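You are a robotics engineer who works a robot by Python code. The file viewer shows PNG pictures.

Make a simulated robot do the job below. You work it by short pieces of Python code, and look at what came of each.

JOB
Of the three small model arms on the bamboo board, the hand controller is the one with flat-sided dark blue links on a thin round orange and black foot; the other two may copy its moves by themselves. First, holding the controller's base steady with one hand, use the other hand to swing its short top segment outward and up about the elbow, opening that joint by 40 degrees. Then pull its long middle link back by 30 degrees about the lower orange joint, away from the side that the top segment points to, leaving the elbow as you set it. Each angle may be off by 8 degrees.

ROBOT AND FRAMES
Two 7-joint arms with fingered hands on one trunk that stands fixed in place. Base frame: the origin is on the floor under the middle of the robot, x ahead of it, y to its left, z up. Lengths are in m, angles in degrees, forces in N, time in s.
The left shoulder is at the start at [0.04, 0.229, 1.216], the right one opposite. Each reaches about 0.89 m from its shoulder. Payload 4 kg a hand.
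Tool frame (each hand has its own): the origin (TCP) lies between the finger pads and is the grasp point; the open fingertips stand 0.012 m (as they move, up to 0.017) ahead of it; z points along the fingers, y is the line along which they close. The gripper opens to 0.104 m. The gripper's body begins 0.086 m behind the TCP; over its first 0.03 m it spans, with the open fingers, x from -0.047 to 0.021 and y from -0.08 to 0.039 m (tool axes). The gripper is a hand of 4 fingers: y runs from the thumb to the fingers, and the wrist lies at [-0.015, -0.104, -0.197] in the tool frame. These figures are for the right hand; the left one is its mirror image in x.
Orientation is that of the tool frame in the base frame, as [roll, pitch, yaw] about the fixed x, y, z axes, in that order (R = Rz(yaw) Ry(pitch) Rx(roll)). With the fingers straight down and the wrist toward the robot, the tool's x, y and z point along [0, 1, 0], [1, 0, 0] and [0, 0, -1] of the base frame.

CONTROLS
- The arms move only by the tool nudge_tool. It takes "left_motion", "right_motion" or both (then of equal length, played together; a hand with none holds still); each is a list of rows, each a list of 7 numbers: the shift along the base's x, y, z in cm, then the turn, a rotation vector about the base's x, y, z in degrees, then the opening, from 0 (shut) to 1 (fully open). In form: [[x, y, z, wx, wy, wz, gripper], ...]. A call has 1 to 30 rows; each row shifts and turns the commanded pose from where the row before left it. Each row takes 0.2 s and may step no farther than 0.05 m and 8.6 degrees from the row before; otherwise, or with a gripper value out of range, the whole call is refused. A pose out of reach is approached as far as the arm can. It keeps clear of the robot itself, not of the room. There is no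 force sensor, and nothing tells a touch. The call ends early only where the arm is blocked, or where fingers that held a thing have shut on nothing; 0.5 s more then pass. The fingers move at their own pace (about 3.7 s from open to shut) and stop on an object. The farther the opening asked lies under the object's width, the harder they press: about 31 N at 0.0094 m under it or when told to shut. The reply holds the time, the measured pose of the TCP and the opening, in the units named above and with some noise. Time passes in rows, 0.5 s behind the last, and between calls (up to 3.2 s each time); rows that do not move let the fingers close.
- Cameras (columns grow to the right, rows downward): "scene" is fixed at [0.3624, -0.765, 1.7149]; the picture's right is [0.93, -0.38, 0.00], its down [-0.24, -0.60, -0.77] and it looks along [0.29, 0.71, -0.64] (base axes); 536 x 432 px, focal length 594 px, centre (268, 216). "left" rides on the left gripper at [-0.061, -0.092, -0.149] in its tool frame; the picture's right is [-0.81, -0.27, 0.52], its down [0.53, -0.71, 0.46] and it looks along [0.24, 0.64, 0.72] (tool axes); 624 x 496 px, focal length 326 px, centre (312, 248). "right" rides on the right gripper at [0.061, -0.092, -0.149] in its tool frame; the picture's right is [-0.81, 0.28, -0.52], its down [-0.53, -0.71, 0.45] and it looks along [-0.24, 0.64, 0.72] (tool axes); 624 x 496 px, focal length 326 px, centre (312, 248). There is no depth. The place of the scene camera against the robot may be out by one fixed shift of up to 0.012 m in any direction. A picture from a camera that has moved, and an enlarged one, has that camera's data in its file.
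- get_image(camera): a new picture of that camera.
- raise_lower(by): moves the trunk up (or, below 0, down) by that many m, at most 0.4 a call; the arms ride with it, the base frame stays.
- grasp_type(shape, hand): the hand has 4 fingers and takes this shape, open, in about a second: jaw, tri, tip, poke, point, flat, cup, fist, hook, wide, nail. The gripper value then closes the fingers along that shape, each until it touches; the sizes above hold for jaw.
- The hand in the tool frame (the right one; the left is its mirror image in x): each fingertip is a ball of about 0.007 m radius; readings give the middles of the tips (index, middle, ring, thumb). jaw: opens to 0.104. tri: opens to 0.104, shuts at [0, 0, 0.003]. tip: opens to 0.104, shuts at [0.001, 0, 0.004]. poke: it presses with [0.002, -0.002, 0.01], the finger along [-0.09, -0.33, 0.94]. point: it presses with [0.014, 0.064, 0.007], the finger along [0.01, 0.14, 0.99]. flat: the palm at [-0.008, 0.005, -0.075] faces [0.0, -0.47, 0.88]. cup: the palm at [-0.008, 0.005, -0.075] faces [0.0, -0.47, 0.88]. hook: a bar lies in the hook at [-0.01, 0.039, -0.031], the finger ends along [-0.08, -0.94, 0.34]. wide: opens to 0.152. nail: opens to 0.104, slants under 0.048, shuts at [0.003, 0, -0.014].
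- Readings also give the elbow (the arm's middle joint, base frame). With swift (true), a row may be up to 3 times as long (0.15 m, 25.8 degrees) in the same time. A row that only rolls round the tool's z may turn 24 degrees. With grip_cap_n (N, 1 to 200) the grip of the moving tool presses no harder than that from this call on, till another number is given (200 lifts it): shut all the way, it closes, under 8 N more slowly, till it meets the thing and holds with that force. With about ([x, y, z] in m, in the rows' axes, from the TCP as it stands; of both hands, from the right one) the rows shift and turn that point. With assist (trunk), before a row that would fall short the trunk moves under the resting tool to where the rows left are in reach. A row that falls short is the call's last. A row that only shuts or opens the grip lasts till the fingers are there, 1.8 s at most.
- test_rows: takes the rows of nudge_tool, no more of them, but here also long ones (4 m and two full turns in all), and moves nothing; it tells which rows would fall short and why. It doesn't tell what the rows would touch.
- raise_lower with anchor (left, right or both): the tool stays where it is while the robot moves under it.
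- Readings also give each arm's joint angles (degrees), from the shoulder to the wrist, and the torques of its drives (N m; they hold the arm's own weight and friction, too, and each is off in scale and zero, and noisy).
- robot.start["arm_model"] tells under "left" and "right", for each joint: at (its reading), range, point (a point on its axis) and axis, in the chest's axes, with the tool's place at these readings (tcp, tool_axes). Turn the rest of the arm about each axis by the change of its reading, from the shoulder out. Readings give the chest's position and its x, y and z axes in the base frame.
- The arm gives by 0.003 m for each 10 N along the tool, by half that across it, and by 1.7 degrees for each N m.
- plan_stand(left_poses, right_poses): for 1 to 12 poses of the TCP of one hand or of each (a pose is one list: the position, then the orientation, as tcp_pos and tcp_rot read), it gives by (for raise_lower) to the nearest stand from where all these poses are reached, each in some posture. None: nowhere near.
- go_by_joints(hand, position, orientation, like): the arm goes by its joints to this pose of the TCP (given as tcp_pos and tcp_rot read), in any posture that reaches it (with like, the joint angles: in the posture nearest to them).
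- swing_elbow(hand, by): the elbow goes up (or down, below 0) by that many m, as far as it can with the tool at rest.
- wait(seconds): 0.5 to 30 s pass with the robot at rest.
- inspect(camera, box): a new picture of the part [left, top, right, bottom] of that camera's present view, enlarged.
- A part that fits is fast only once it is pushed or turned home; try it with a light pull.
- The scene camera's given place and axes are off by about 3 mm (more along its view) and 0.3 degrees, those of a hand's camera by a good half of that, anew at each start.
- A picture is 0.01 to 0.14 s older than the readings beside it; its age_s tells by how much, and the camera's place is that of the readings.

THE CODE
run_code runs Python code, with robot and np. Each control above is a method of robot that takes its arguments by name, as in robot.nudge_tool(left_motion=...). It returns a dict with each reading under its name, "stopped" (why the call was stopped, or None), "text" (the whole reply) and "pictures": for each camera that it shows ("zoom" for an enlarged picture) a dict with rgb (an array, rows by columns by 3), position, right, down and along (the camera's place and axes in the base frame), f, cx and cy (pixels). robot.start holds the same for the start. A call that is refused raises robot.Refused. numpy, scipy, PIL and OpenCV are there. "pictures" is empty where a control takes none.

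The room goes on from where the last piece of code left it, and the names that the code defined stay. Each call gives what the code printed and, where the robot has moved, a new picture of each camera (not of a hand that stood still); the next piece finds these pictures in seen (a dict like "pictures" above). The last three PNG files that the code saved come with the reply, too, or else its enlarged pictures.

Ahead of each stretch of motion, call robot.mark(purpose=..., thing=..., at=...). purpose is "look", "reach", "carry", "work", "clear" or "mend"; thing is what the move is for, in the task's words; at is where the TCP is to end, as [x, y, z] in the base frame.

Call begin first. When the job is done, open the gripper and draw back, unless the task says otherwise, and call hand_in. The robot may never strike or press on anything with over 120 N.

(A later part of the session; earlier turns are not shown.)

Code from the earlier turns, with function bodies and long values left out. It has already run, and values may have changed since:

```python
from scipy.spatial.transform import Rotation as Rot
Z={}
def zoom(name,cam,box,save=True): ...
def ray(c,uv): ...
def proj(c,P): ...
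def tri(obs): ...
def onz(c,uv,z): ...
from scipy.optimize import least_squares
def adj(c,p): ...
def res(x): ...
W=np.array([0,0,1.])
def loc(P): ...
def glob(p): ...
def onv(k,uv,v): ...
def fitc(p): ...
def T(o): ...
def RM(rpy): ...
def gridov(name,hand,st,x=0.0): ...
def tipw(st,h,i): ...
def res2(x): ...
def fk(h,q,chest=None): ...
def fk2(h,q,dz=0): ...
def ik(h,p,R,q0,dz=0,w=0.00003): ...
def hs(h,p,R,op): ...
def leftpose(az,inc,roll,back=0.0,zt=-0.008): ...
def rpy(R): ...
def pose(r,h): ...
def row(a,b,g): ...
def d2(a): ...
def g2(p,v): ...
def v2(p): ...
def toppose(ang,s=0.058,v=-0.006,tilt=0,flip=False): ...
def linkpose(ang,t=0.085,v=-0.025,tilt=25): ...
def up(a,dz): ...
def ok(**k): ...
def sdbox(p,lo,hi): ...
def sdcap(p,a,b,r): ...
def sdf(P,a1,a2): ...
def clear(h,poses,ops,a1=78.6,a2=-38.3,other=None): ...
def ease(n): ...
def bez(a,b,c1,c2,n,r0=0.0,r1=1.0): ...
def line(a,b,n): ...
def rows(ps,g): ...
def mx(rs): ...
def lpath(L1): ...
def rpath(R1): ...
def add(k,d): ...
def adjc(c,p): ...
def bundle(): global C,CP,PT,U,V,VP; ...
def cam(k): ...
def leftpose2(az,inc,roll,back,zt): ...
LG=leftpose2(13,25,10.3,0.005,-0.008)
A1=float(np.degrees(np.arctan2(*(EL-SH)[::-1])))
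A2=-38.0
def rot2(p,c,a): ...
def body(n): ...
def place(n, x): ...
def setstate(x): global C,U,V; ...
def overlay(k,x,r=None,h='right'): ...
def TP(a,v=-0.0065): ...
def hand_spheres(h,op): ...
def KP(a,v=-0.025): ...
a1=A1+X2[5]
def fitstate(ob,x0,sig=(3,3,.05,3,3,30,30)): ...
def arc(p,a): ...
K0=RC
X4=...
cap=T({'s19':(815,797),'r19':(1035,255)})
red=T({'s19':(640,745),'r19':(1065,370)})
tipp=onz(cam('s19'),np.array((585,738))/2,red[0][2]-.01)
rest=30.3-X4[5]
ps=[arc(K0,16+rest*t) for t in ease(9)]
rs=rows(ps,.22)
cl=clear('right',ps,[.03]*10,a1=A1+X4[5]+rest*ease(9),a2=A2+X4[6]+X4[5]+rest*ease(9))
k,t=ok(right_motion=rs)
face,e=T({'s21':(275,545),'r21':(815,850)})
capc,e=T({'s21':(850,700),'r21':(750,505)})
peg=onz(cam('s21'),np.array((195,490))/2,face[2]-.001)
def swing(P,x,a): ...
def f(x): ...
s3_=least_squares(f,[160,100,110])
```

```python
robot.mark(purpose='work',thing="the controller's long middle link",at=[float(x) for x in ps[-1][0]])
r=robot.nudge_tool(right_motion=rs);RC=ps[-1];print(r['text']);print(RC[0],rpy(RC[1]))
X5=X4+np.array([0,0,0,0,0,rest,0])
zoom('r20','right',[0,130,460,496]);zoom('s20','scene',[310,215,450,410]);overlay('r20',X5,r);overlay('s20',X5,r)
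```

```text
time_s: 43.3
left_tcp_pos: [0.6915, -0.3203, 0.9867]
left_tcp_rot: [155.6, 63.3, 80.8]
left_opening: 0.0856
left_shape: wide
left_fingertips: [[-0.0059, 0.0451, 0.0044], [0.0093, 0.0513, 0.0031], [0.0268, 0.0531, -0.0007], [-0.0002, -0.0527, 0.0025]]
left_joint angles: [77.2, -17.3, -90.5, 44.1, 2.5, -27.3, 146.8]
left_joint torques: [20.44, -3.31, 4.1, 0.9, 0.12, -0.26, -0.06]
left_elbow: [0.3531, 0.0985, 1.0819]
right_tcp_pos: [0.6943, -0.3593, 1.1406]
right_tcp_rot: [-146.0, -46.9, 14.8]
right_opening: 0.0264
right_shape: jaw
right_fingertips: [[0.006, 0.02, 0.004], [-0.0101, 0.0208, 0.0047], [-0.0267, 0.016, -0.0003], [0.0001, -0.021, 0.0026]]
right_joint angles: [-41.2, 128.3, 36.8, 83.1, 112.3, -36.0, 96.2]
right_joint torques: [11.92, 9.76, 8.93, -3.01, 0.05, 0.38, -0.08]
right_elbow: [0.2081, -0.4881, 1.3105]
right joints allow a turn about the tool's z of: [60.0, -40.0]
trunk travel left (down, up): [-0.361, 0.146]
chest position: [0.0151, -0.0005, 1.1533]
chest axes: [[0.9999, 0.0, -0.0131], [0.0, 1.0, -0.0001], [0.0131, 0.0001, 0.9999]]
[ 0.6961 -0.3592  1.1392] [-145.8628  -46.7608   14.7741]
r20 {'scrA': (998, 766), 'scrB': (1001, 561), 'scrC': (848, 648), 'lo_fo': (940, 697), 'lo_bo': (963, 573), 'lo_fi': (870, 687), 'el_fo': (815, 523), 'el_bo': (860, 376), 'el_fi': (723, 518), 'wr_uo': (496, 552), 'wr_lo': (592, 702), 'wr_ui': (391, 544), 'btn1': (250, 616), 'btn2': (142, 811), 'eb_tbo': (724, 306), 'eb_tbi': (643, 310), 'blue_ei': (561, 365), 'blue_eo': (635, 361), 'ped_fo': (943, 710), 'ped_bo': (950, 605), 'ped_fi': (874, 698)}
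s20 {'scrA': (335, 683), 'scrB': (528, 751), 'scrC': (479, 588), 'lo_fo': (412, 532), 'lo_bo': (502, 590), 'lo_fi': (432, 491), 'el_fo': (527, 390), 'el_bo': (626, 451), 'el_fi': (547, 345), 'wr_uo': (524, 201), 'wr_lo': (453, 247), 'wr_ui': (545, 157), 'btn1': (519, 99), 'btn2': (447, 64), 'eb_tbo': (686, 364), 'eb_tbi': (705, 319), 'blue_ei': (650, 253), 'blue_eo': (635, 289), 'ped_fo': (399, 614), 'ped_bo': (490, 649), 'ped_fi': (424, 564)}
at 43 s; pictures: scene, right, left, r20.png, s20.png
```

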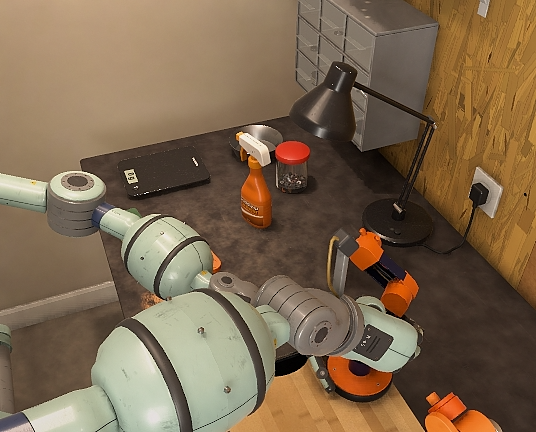

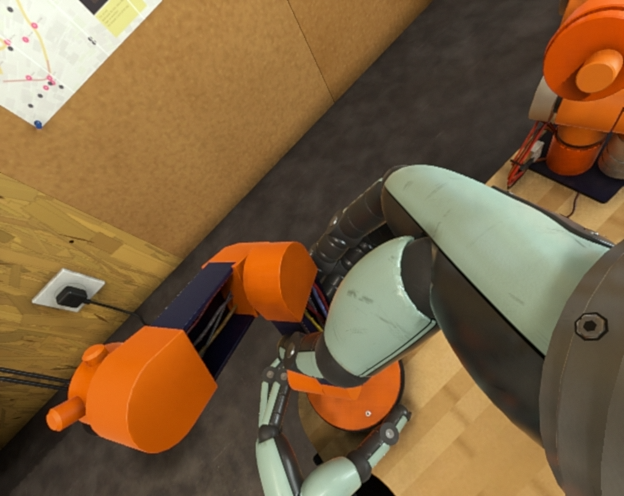

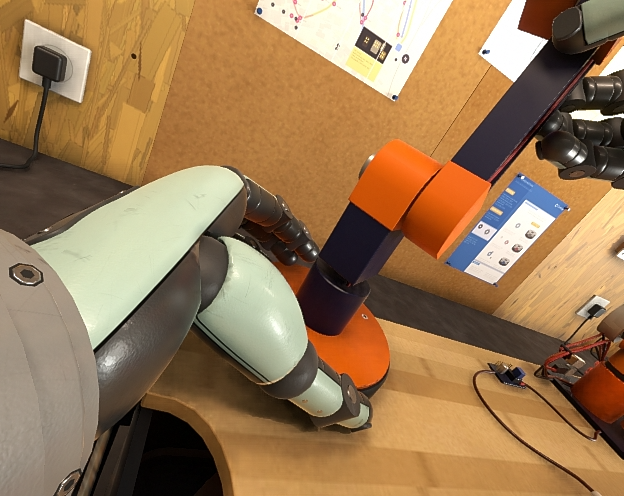

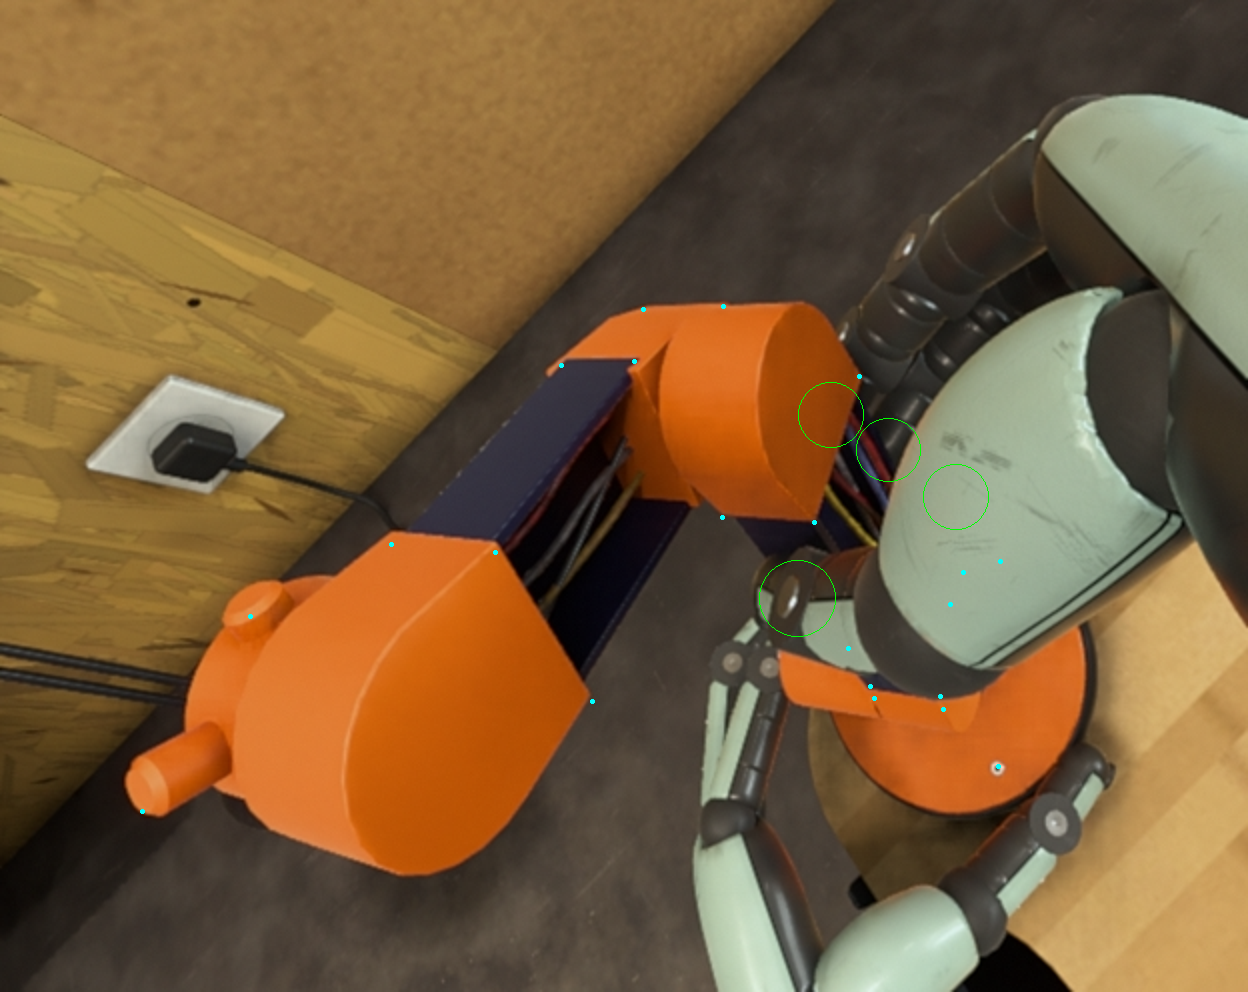

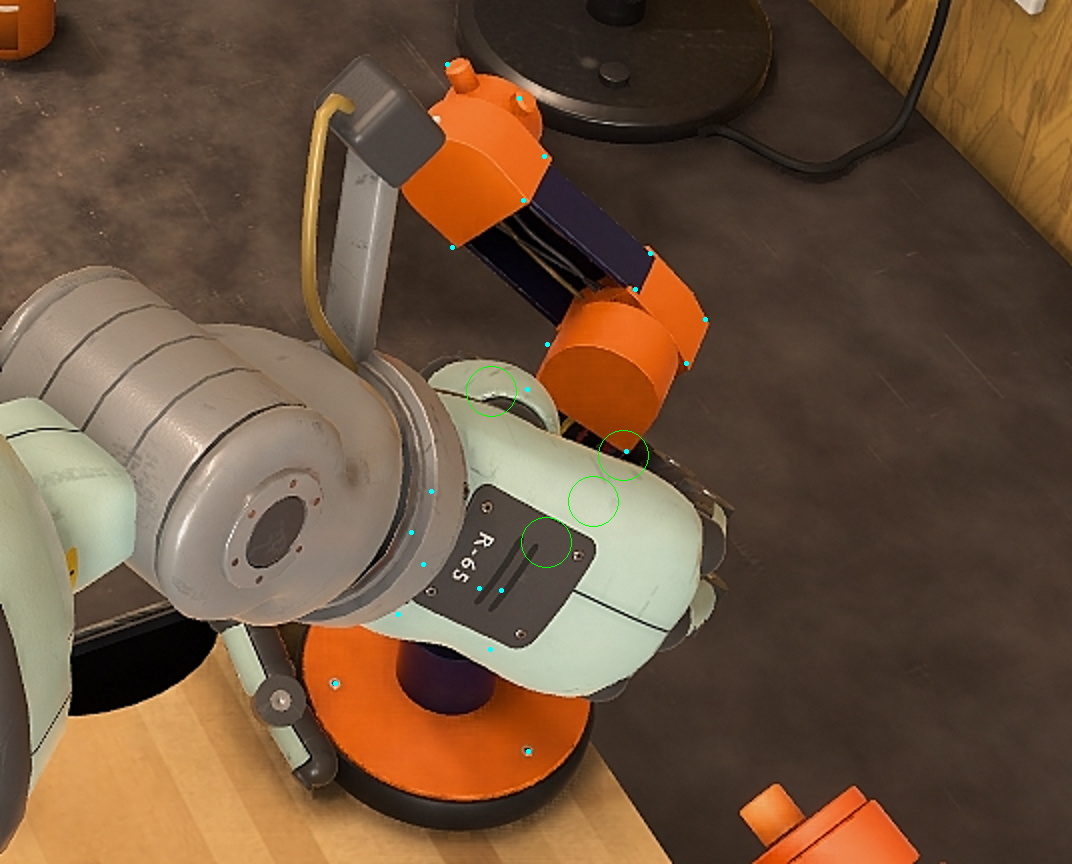

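```python
X5=fitstate({'s20':{'scrA':(334,683),'scrB':(527,751),'wr_uo':(528,203),'wr_lo':(458,248),'wr_ui':(550,159),'el_bo':(628,453),'eb_tbo':(690,368),'eb_tbi':(708,322)},
'r20':{'scrA':(997,768),'el_fo':(816,520),'wr_uo':(496,542),'wr_lo':(590,692),'wr_ui':(392,533),'btn2':(144,786),'blue_ei':(565,359),'blue_eo':(636,359)}},X5)
if abs(X5[5]-30)<3 and abs(X5[6]-40)<3:
    robot.mark(purpose='clear',thing="the controller's long middle link",at=[float(x) for x in RC[0]])
    r=robot.nudge_tool(right_motion=[[0,0,0,0,0,0,.55]]);print(r['right_opening'],r['right_fingertips'],r['left_opening'])
    zoom('s22','scene',[310,215,450,410]);overlay('s22',X5)
```

```text
state [ 1.79 -4.11 -0.    2.55 -1.89 31.05 41.41] cams [ 0.8 -0.1 -0.6  0.7 -2.4 -1.1  0.   0.   0.   0.   0.   0. ] resid mm [ 0.1 -0.1  0.1 -0.1  0.3 -0.1 -0.3 -0.1  0.1 -0.1 -0.   0.3 -0.3 -0.2  0.1  0.3 -0.1  0.  -0.5 -0.1  0.1 -0.2  0.   0.1  0.3 -0.1 -0.1  0.7 -0.1
  0.1  0.2 -0.5]
0.056 [[0.006, 0.0364, 0.0037], [-0.0115, 0.0354, 0.0037], [-0.0272, 0.036, -0.0003], [0.0002, -0.0367, 0.0025]] 0.0866
s22 {'scrA': (334, 683), 'scrB': (527, 751), 'scrC': (479, 588), 'lo_fo': (411, 531), 'lo_bo': (500, 590), 'lo_fi': (431, 491), 'el_fo': (530, 391), 'el_bo': (628, 454), 'el_fi': (550, 346), 'wr_uo': (529, 203), 'wr_lo': (457, 248), 'wr_ui': (550, 159), 'btn1': (526, 100), 'btn2': (454, 65), 'eb_tbo': (689, 367), 'eb_tbi': (708, 323), 'blue_ei': (654, 256), 'blue_eo': (639, 293), 'ped_fo': (398, 614), 'ped_bo': (489, 649), 'ped_fi': (423, 564)}
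at 45 s; pictures: scene, right, s22.png
```

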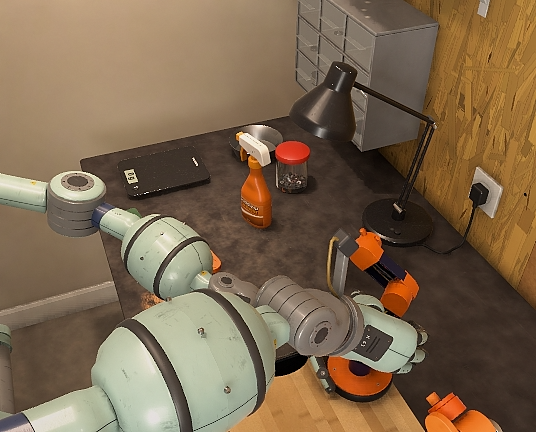

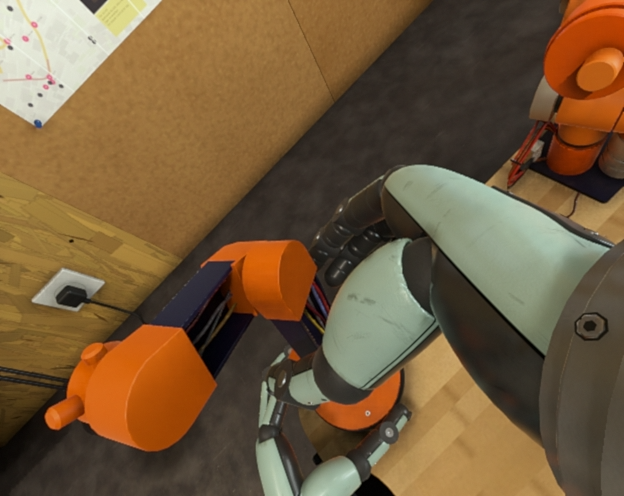

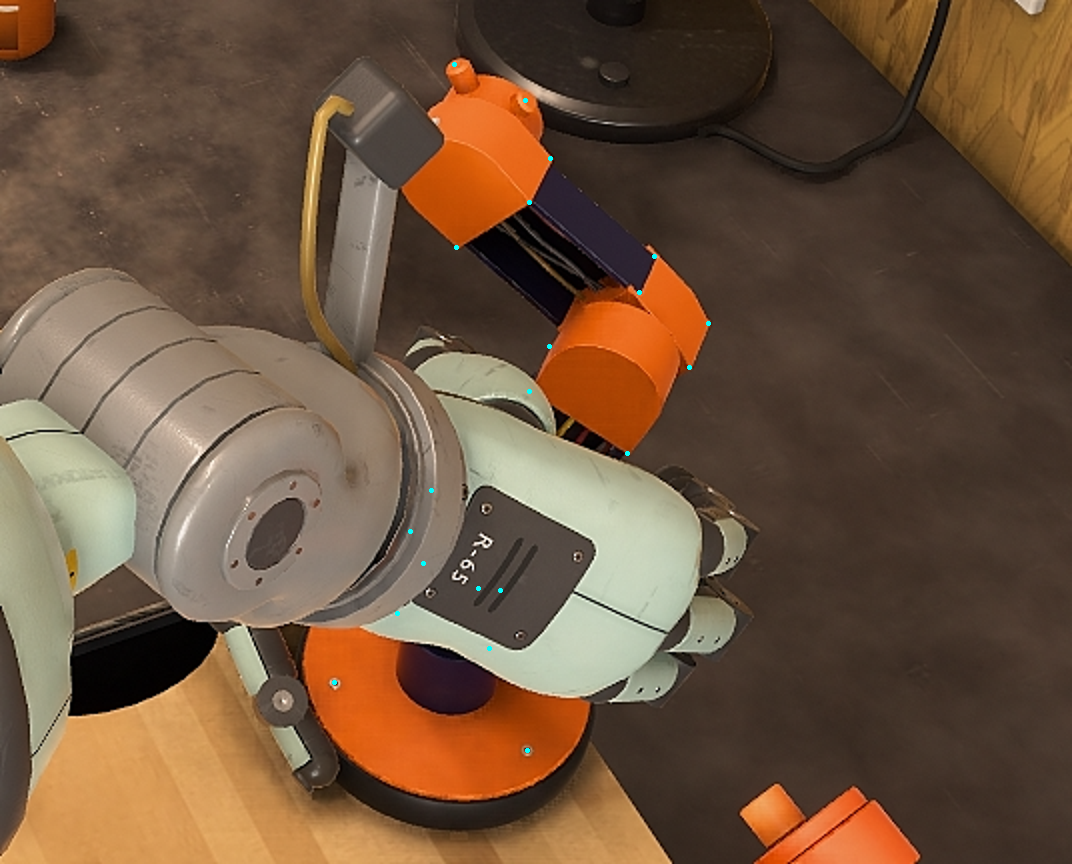

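```python
setstate(X5);a1=A1+X5[5];a2=A2+X5[5]+X5[6]
Z['r23']=seen['right']
pg,e=tri([(cam('s22'),np.array((760,800))/2),(cam('r23'),np.array((594,76)))]);print(pg,e,swing(peg,s3_.x,19.4))
fc=swing(face,s3_.x,19.4)
ARM3=[(tuple(pg),tuple(fc),.008),(tuple(fc),tuple(swing(capc,s3_.x,19.4)-[.02,0,0]),.02),(tuple(fc+[-.018,-.015,0]),tuple(fc+[-.008,-.05,0]),.02)]
ARM2=[((.553,-.492,.965),(.553,-.492,.97),.05),((.543,-.495,1.0),(.54,-.52,1.11),.03),((.54,-.52,1.11),(.55,-.50,1.16),.025)]
zt=RC[1][:,2];RE=(RC[0]+np.array([-.14,-.02,.10]),RC[1])
rp=bez(RC,RE,RC[0]-.055*zt,RE[0]+np.array([.05,-.005,-.03]),14)
LH=('left',*pose(r,'left'),.11)
ro=np.r_[[.55]*6,np.linspace(.55,1,8)]
cR=clear('right',rp,np.r_[.057,ro*.104],a1=a1,a2=a2,other=LH);print(cR)
LE=(LG[0]-0.14*LG[1][:,2]+np.array([-.04,0,.01]),LG[1])
lp=bez(LG,LE,LG[0]-.06*LG[1][:,2],LE[0]+np.array([.03,-.035,-.02]),12)
cL=clear('left',lp,[.125]*13,a1=a1,a2=a2);print(cL)
print(min(clear('left',[a],[.125],a1=a1,a2=a2,other=('right',*b,.1))['hand'] for a,b in zip([LG]*8+lp,rp+[RE]*6)))
rr_=rows(rp+[RE]*6,np.r_[ro,[1]*6]);ll_=rows([LG]*8+lp,.83)
print(mx(rr_),mx(ll_),ok(right_motion=rr_,left_motion=ll_))
```

```text
[ 0.6571 -0.5042  1.1844] [array([ 0.5, -0.2]), array([0.5, 0.5])] [ 0.6544 -0.5029  1.1803]
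{'foot': (115, 'ring', 0), 'ped': (39, 'ring', 0), 'toggle': (112, 'ring', 0), 'link': (11, 'thumb', 0), 'top': (19, 'thumb', 0), 'knob': (39, 'thumb', 0), 'board': (134, 'ring', 0), 'arm2': (30, 'palmB', 7), 'arm3': (26, 'palmC', 4), 'hand': (119, 'ring', 0)}
{'foot': (9, 'thumb', 0), 'ped': (22, 'index', 0), 'toggle': (28, 'index', 0), 'link': (57, 'index', 0), 'top': (137, 'index', 0), 'knob': (143, 'index', 6), 'board': (1, 'thumb', 0), 'arm2': (112, 'thumb', 0), 'arm3': (243, 'thumb', 0)}
(121, 'cam', 0)
(np.float64(2.0097895485614905), np.float64(0.0)) (np.float64(1.98679912236867), np.float64(0.0)) (True, 'every row is in reach')
at 45 s; pictures: scene
```

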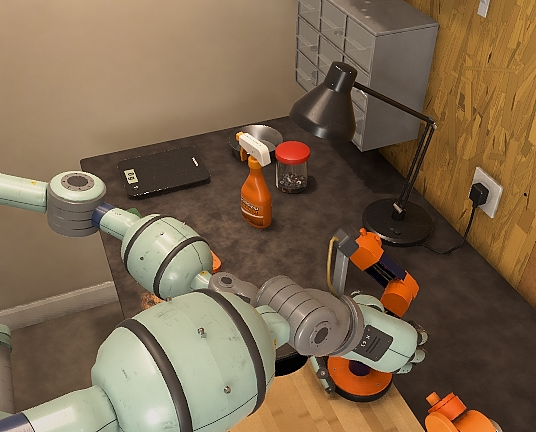

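```python
robot.mark(purpose='clear',thing="the hand controller",at=[float(x) for x in RE[0]])
r=robot.nudge_tool(right_motion=rr_,left_motion=ll_);print(r['text'])
zoom('s24','scene',[310,215,450,410]);overlay('s24',X5)
zoom('r24','right',[0,0,624,496]);overlay('r24',X5)
zoom('s25','scene',[305,315,415,405])
```

```text
time_s: 50.1
left_tcp_pos: [0.6135, -0.2002, 1.0539]
left_tcp_rot: [157.2, 63.5, 82.5]
left_opening: 0.1261
left_shape: wide
left_fingertips: [[-0.0058, 0.0695, -0.0042], [0.0114, 0.071, -0.0028], [0.0274, 0.0712, -0.0062], [-0.0001, -0.0711, -0.0046]]
left_joint angles: [83.1, 11.2, -89.2, 95.2, 9.3, -50.1, 145.6]
left_joint torques: [23.73, -1.72, 9.29, 1.11, -0.82, 0.11, -0.15]
left_elbow: [0.3805, 0.2665, 1.1117]
right_tcp_pos: [0.5552, -0.3805, 1.2398]
right_tcp_rot: [-146.3, -46.8, 15.2]
right_opening: 0.095
right_shape: jaw
right_fingertips: [[0.0061, 0.0578, 0.0023], [-0.0111, 0.0581, 0.0041], [-0.0285, 0.0604, -0.0002], [0.0002, -0.059, 0.0016]]
right_joint angles: [-9.5, 112.4, 31.6, 102.0, 105.6, -58.3, 101.7]
right_joint torques: [8.62, 14.61, 10.68, -2.76, -0.12, 0.73, 0.0]
right_elbow: [0.0905, -0.5418, 1.2945]
left joints allow a turn about the tool's z of: [60.0, -130.0]
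right joints allow a turn about the tool's z of: [110.0, -60.0]
trunk travel left (down, up): [-0.361, 0.146]
chest position: [0.0158, -0.0008, 1.1532]
chest axes: [[0.9999, 0.0, -0.0136], [0.0, 1.0, 0.0], [0.0136, 0.0, 0.9999]]
s24 {'scrA': (334, 683), 'scrB': (527, 751), 'scrC': (479, 588), 'lo_fo': (411, 531), 'lo_bo': (500, 590), 'lo_fi': (431, 491), 'el_fo': (530, 391), 'el_bo': (628, 454), 'el_fi': (550, 346), 'wr_uo': (529, 203), 'wr_lo': (457, 248), 'wr_ui': (550, 159), 'btn1': (526, 100), 'btn2': (454, 65), 'eb_tbo': (689, 367), 'eb_tbi': (708, 323), 'blue_ei': (654, 256), 'blue_eo': (639, 293), 'ped_fo': (398, 614), 'ped_bo': (489, 649), 'ped_fi': (423, 564)}
r24 {'scrA': (615, 665), 'scrB': (623, 574), 'scrC': (550, 619), 'lo_fo': (563, 600), 'lo_bo': (580, 555), 'lo_fi': (536, 599), 'el_fo': (496, 505), 'el_bo': (520, 458), 'el_fi': (465, 506), 'wr_uo': (384, 492), 'wr_lo': (414, 551), 'wr_ui': (350, 495), 'btn1': (309, 510), 'btn2': (283, 555), 'eb_tbo': (468, 430), 'eb_tbi': (438, 432), 'blue_ei': (406, 447), 'blue_eo': (431, 444), 'ped_fo': (584, 632), 'ped_bo': (590, 586), 'ped_fi': (554, 630)}
at 52 s; pictures: scene, right, left, s24.png, r24.png, s25.png
```

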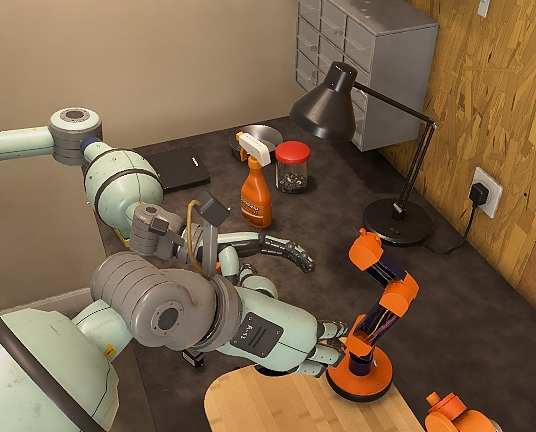

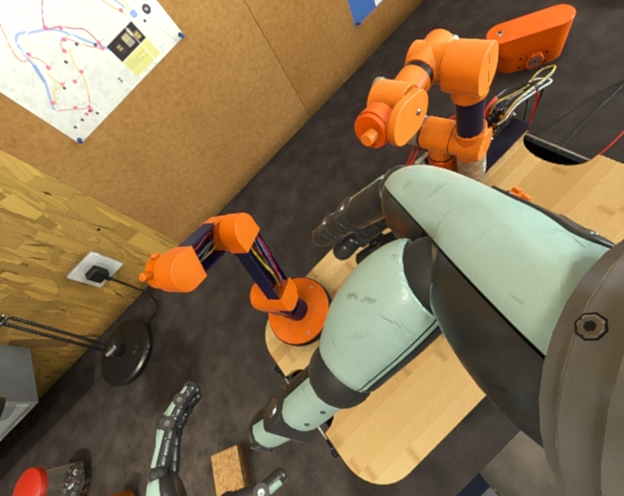

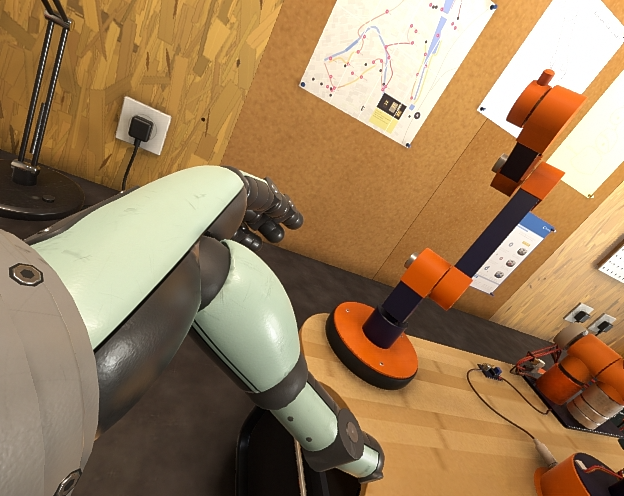

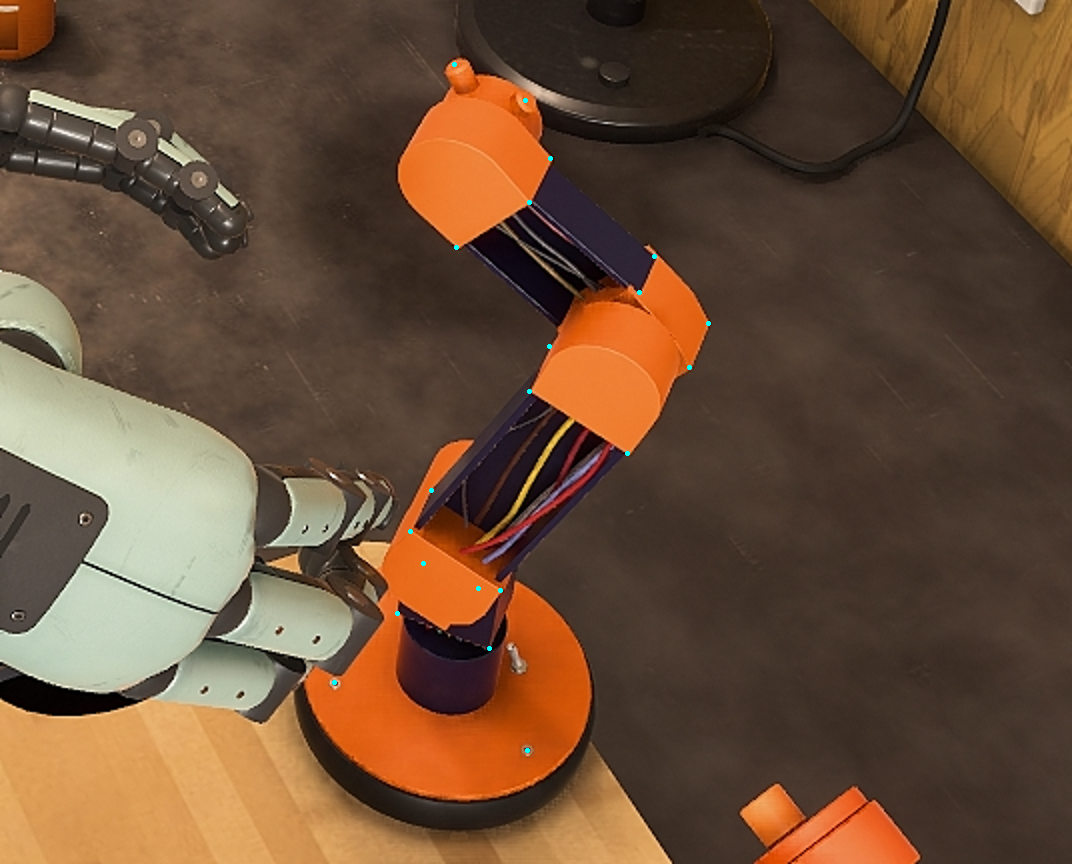

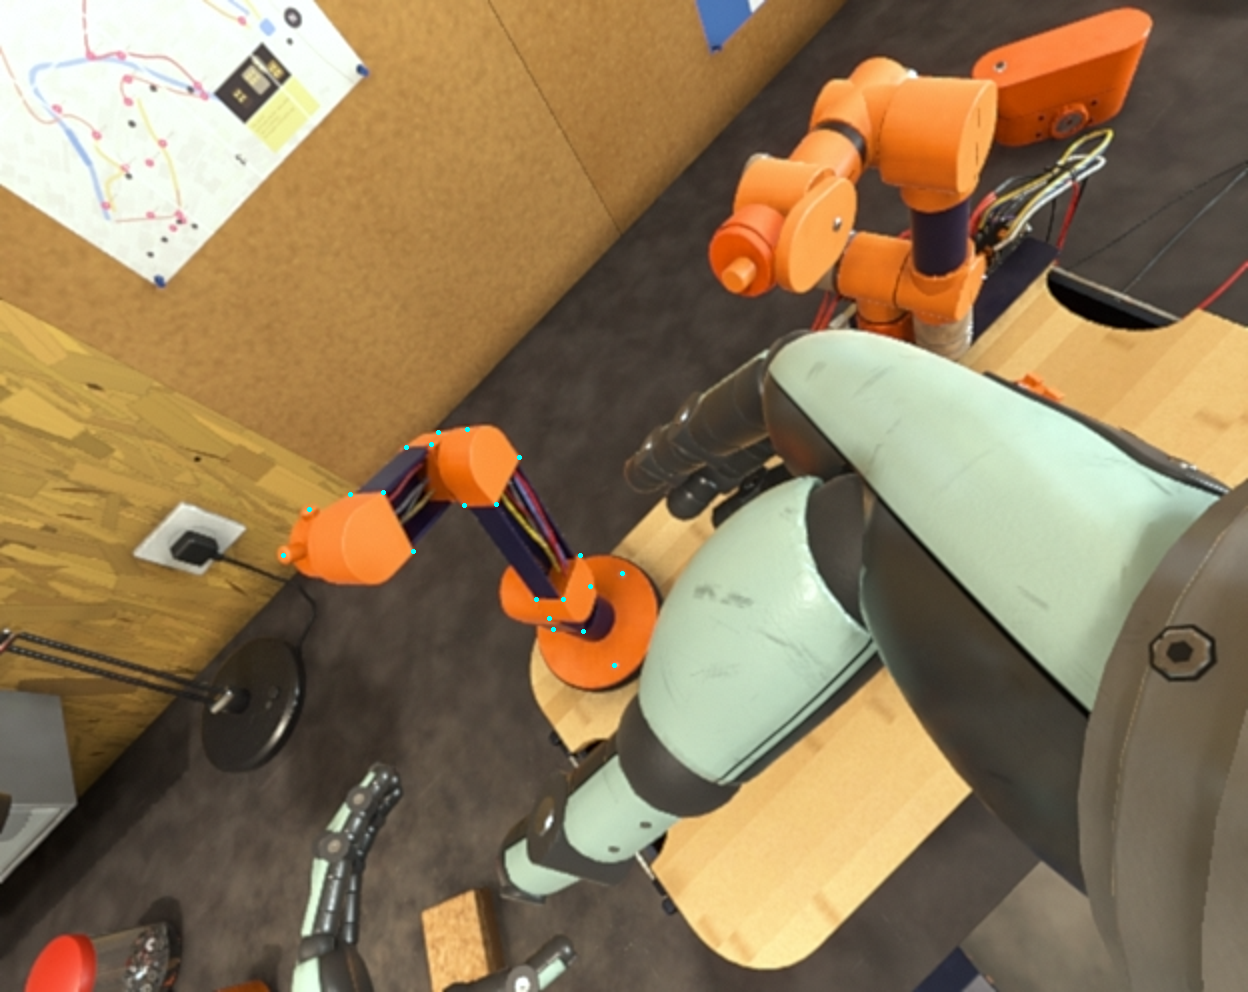

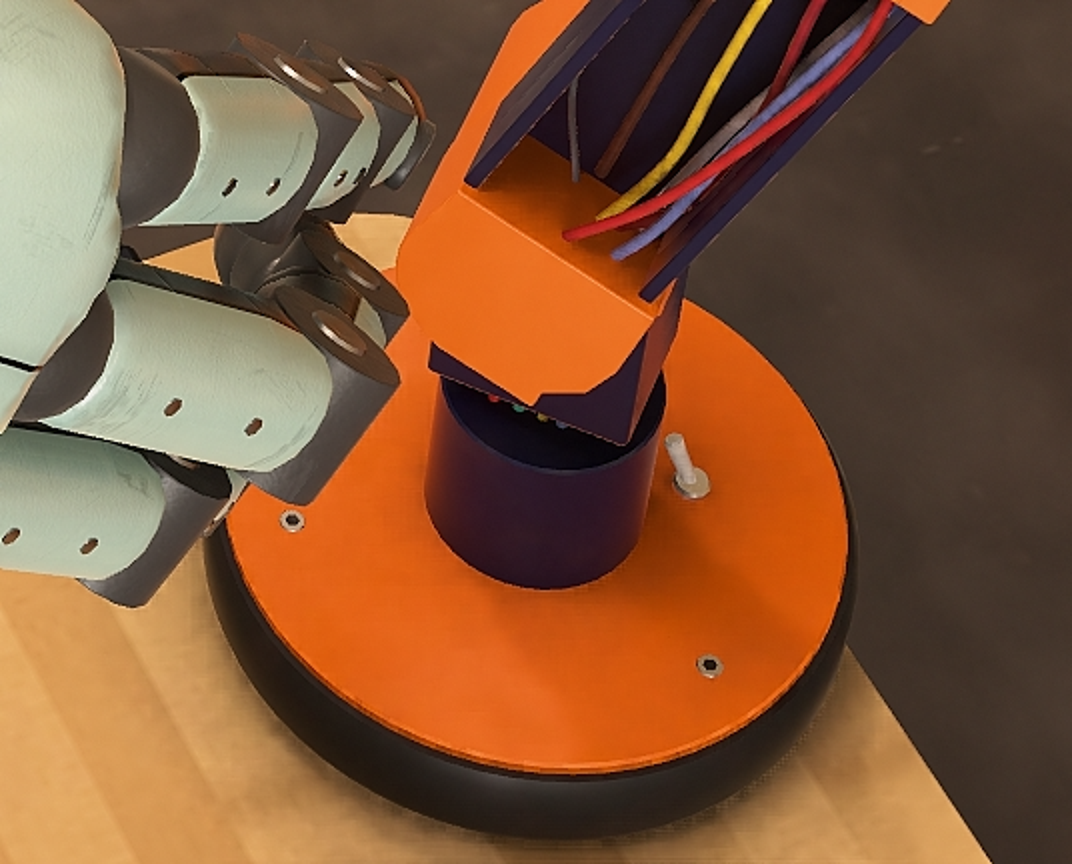

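Request:
hand_in()

```text
Handed in.
```

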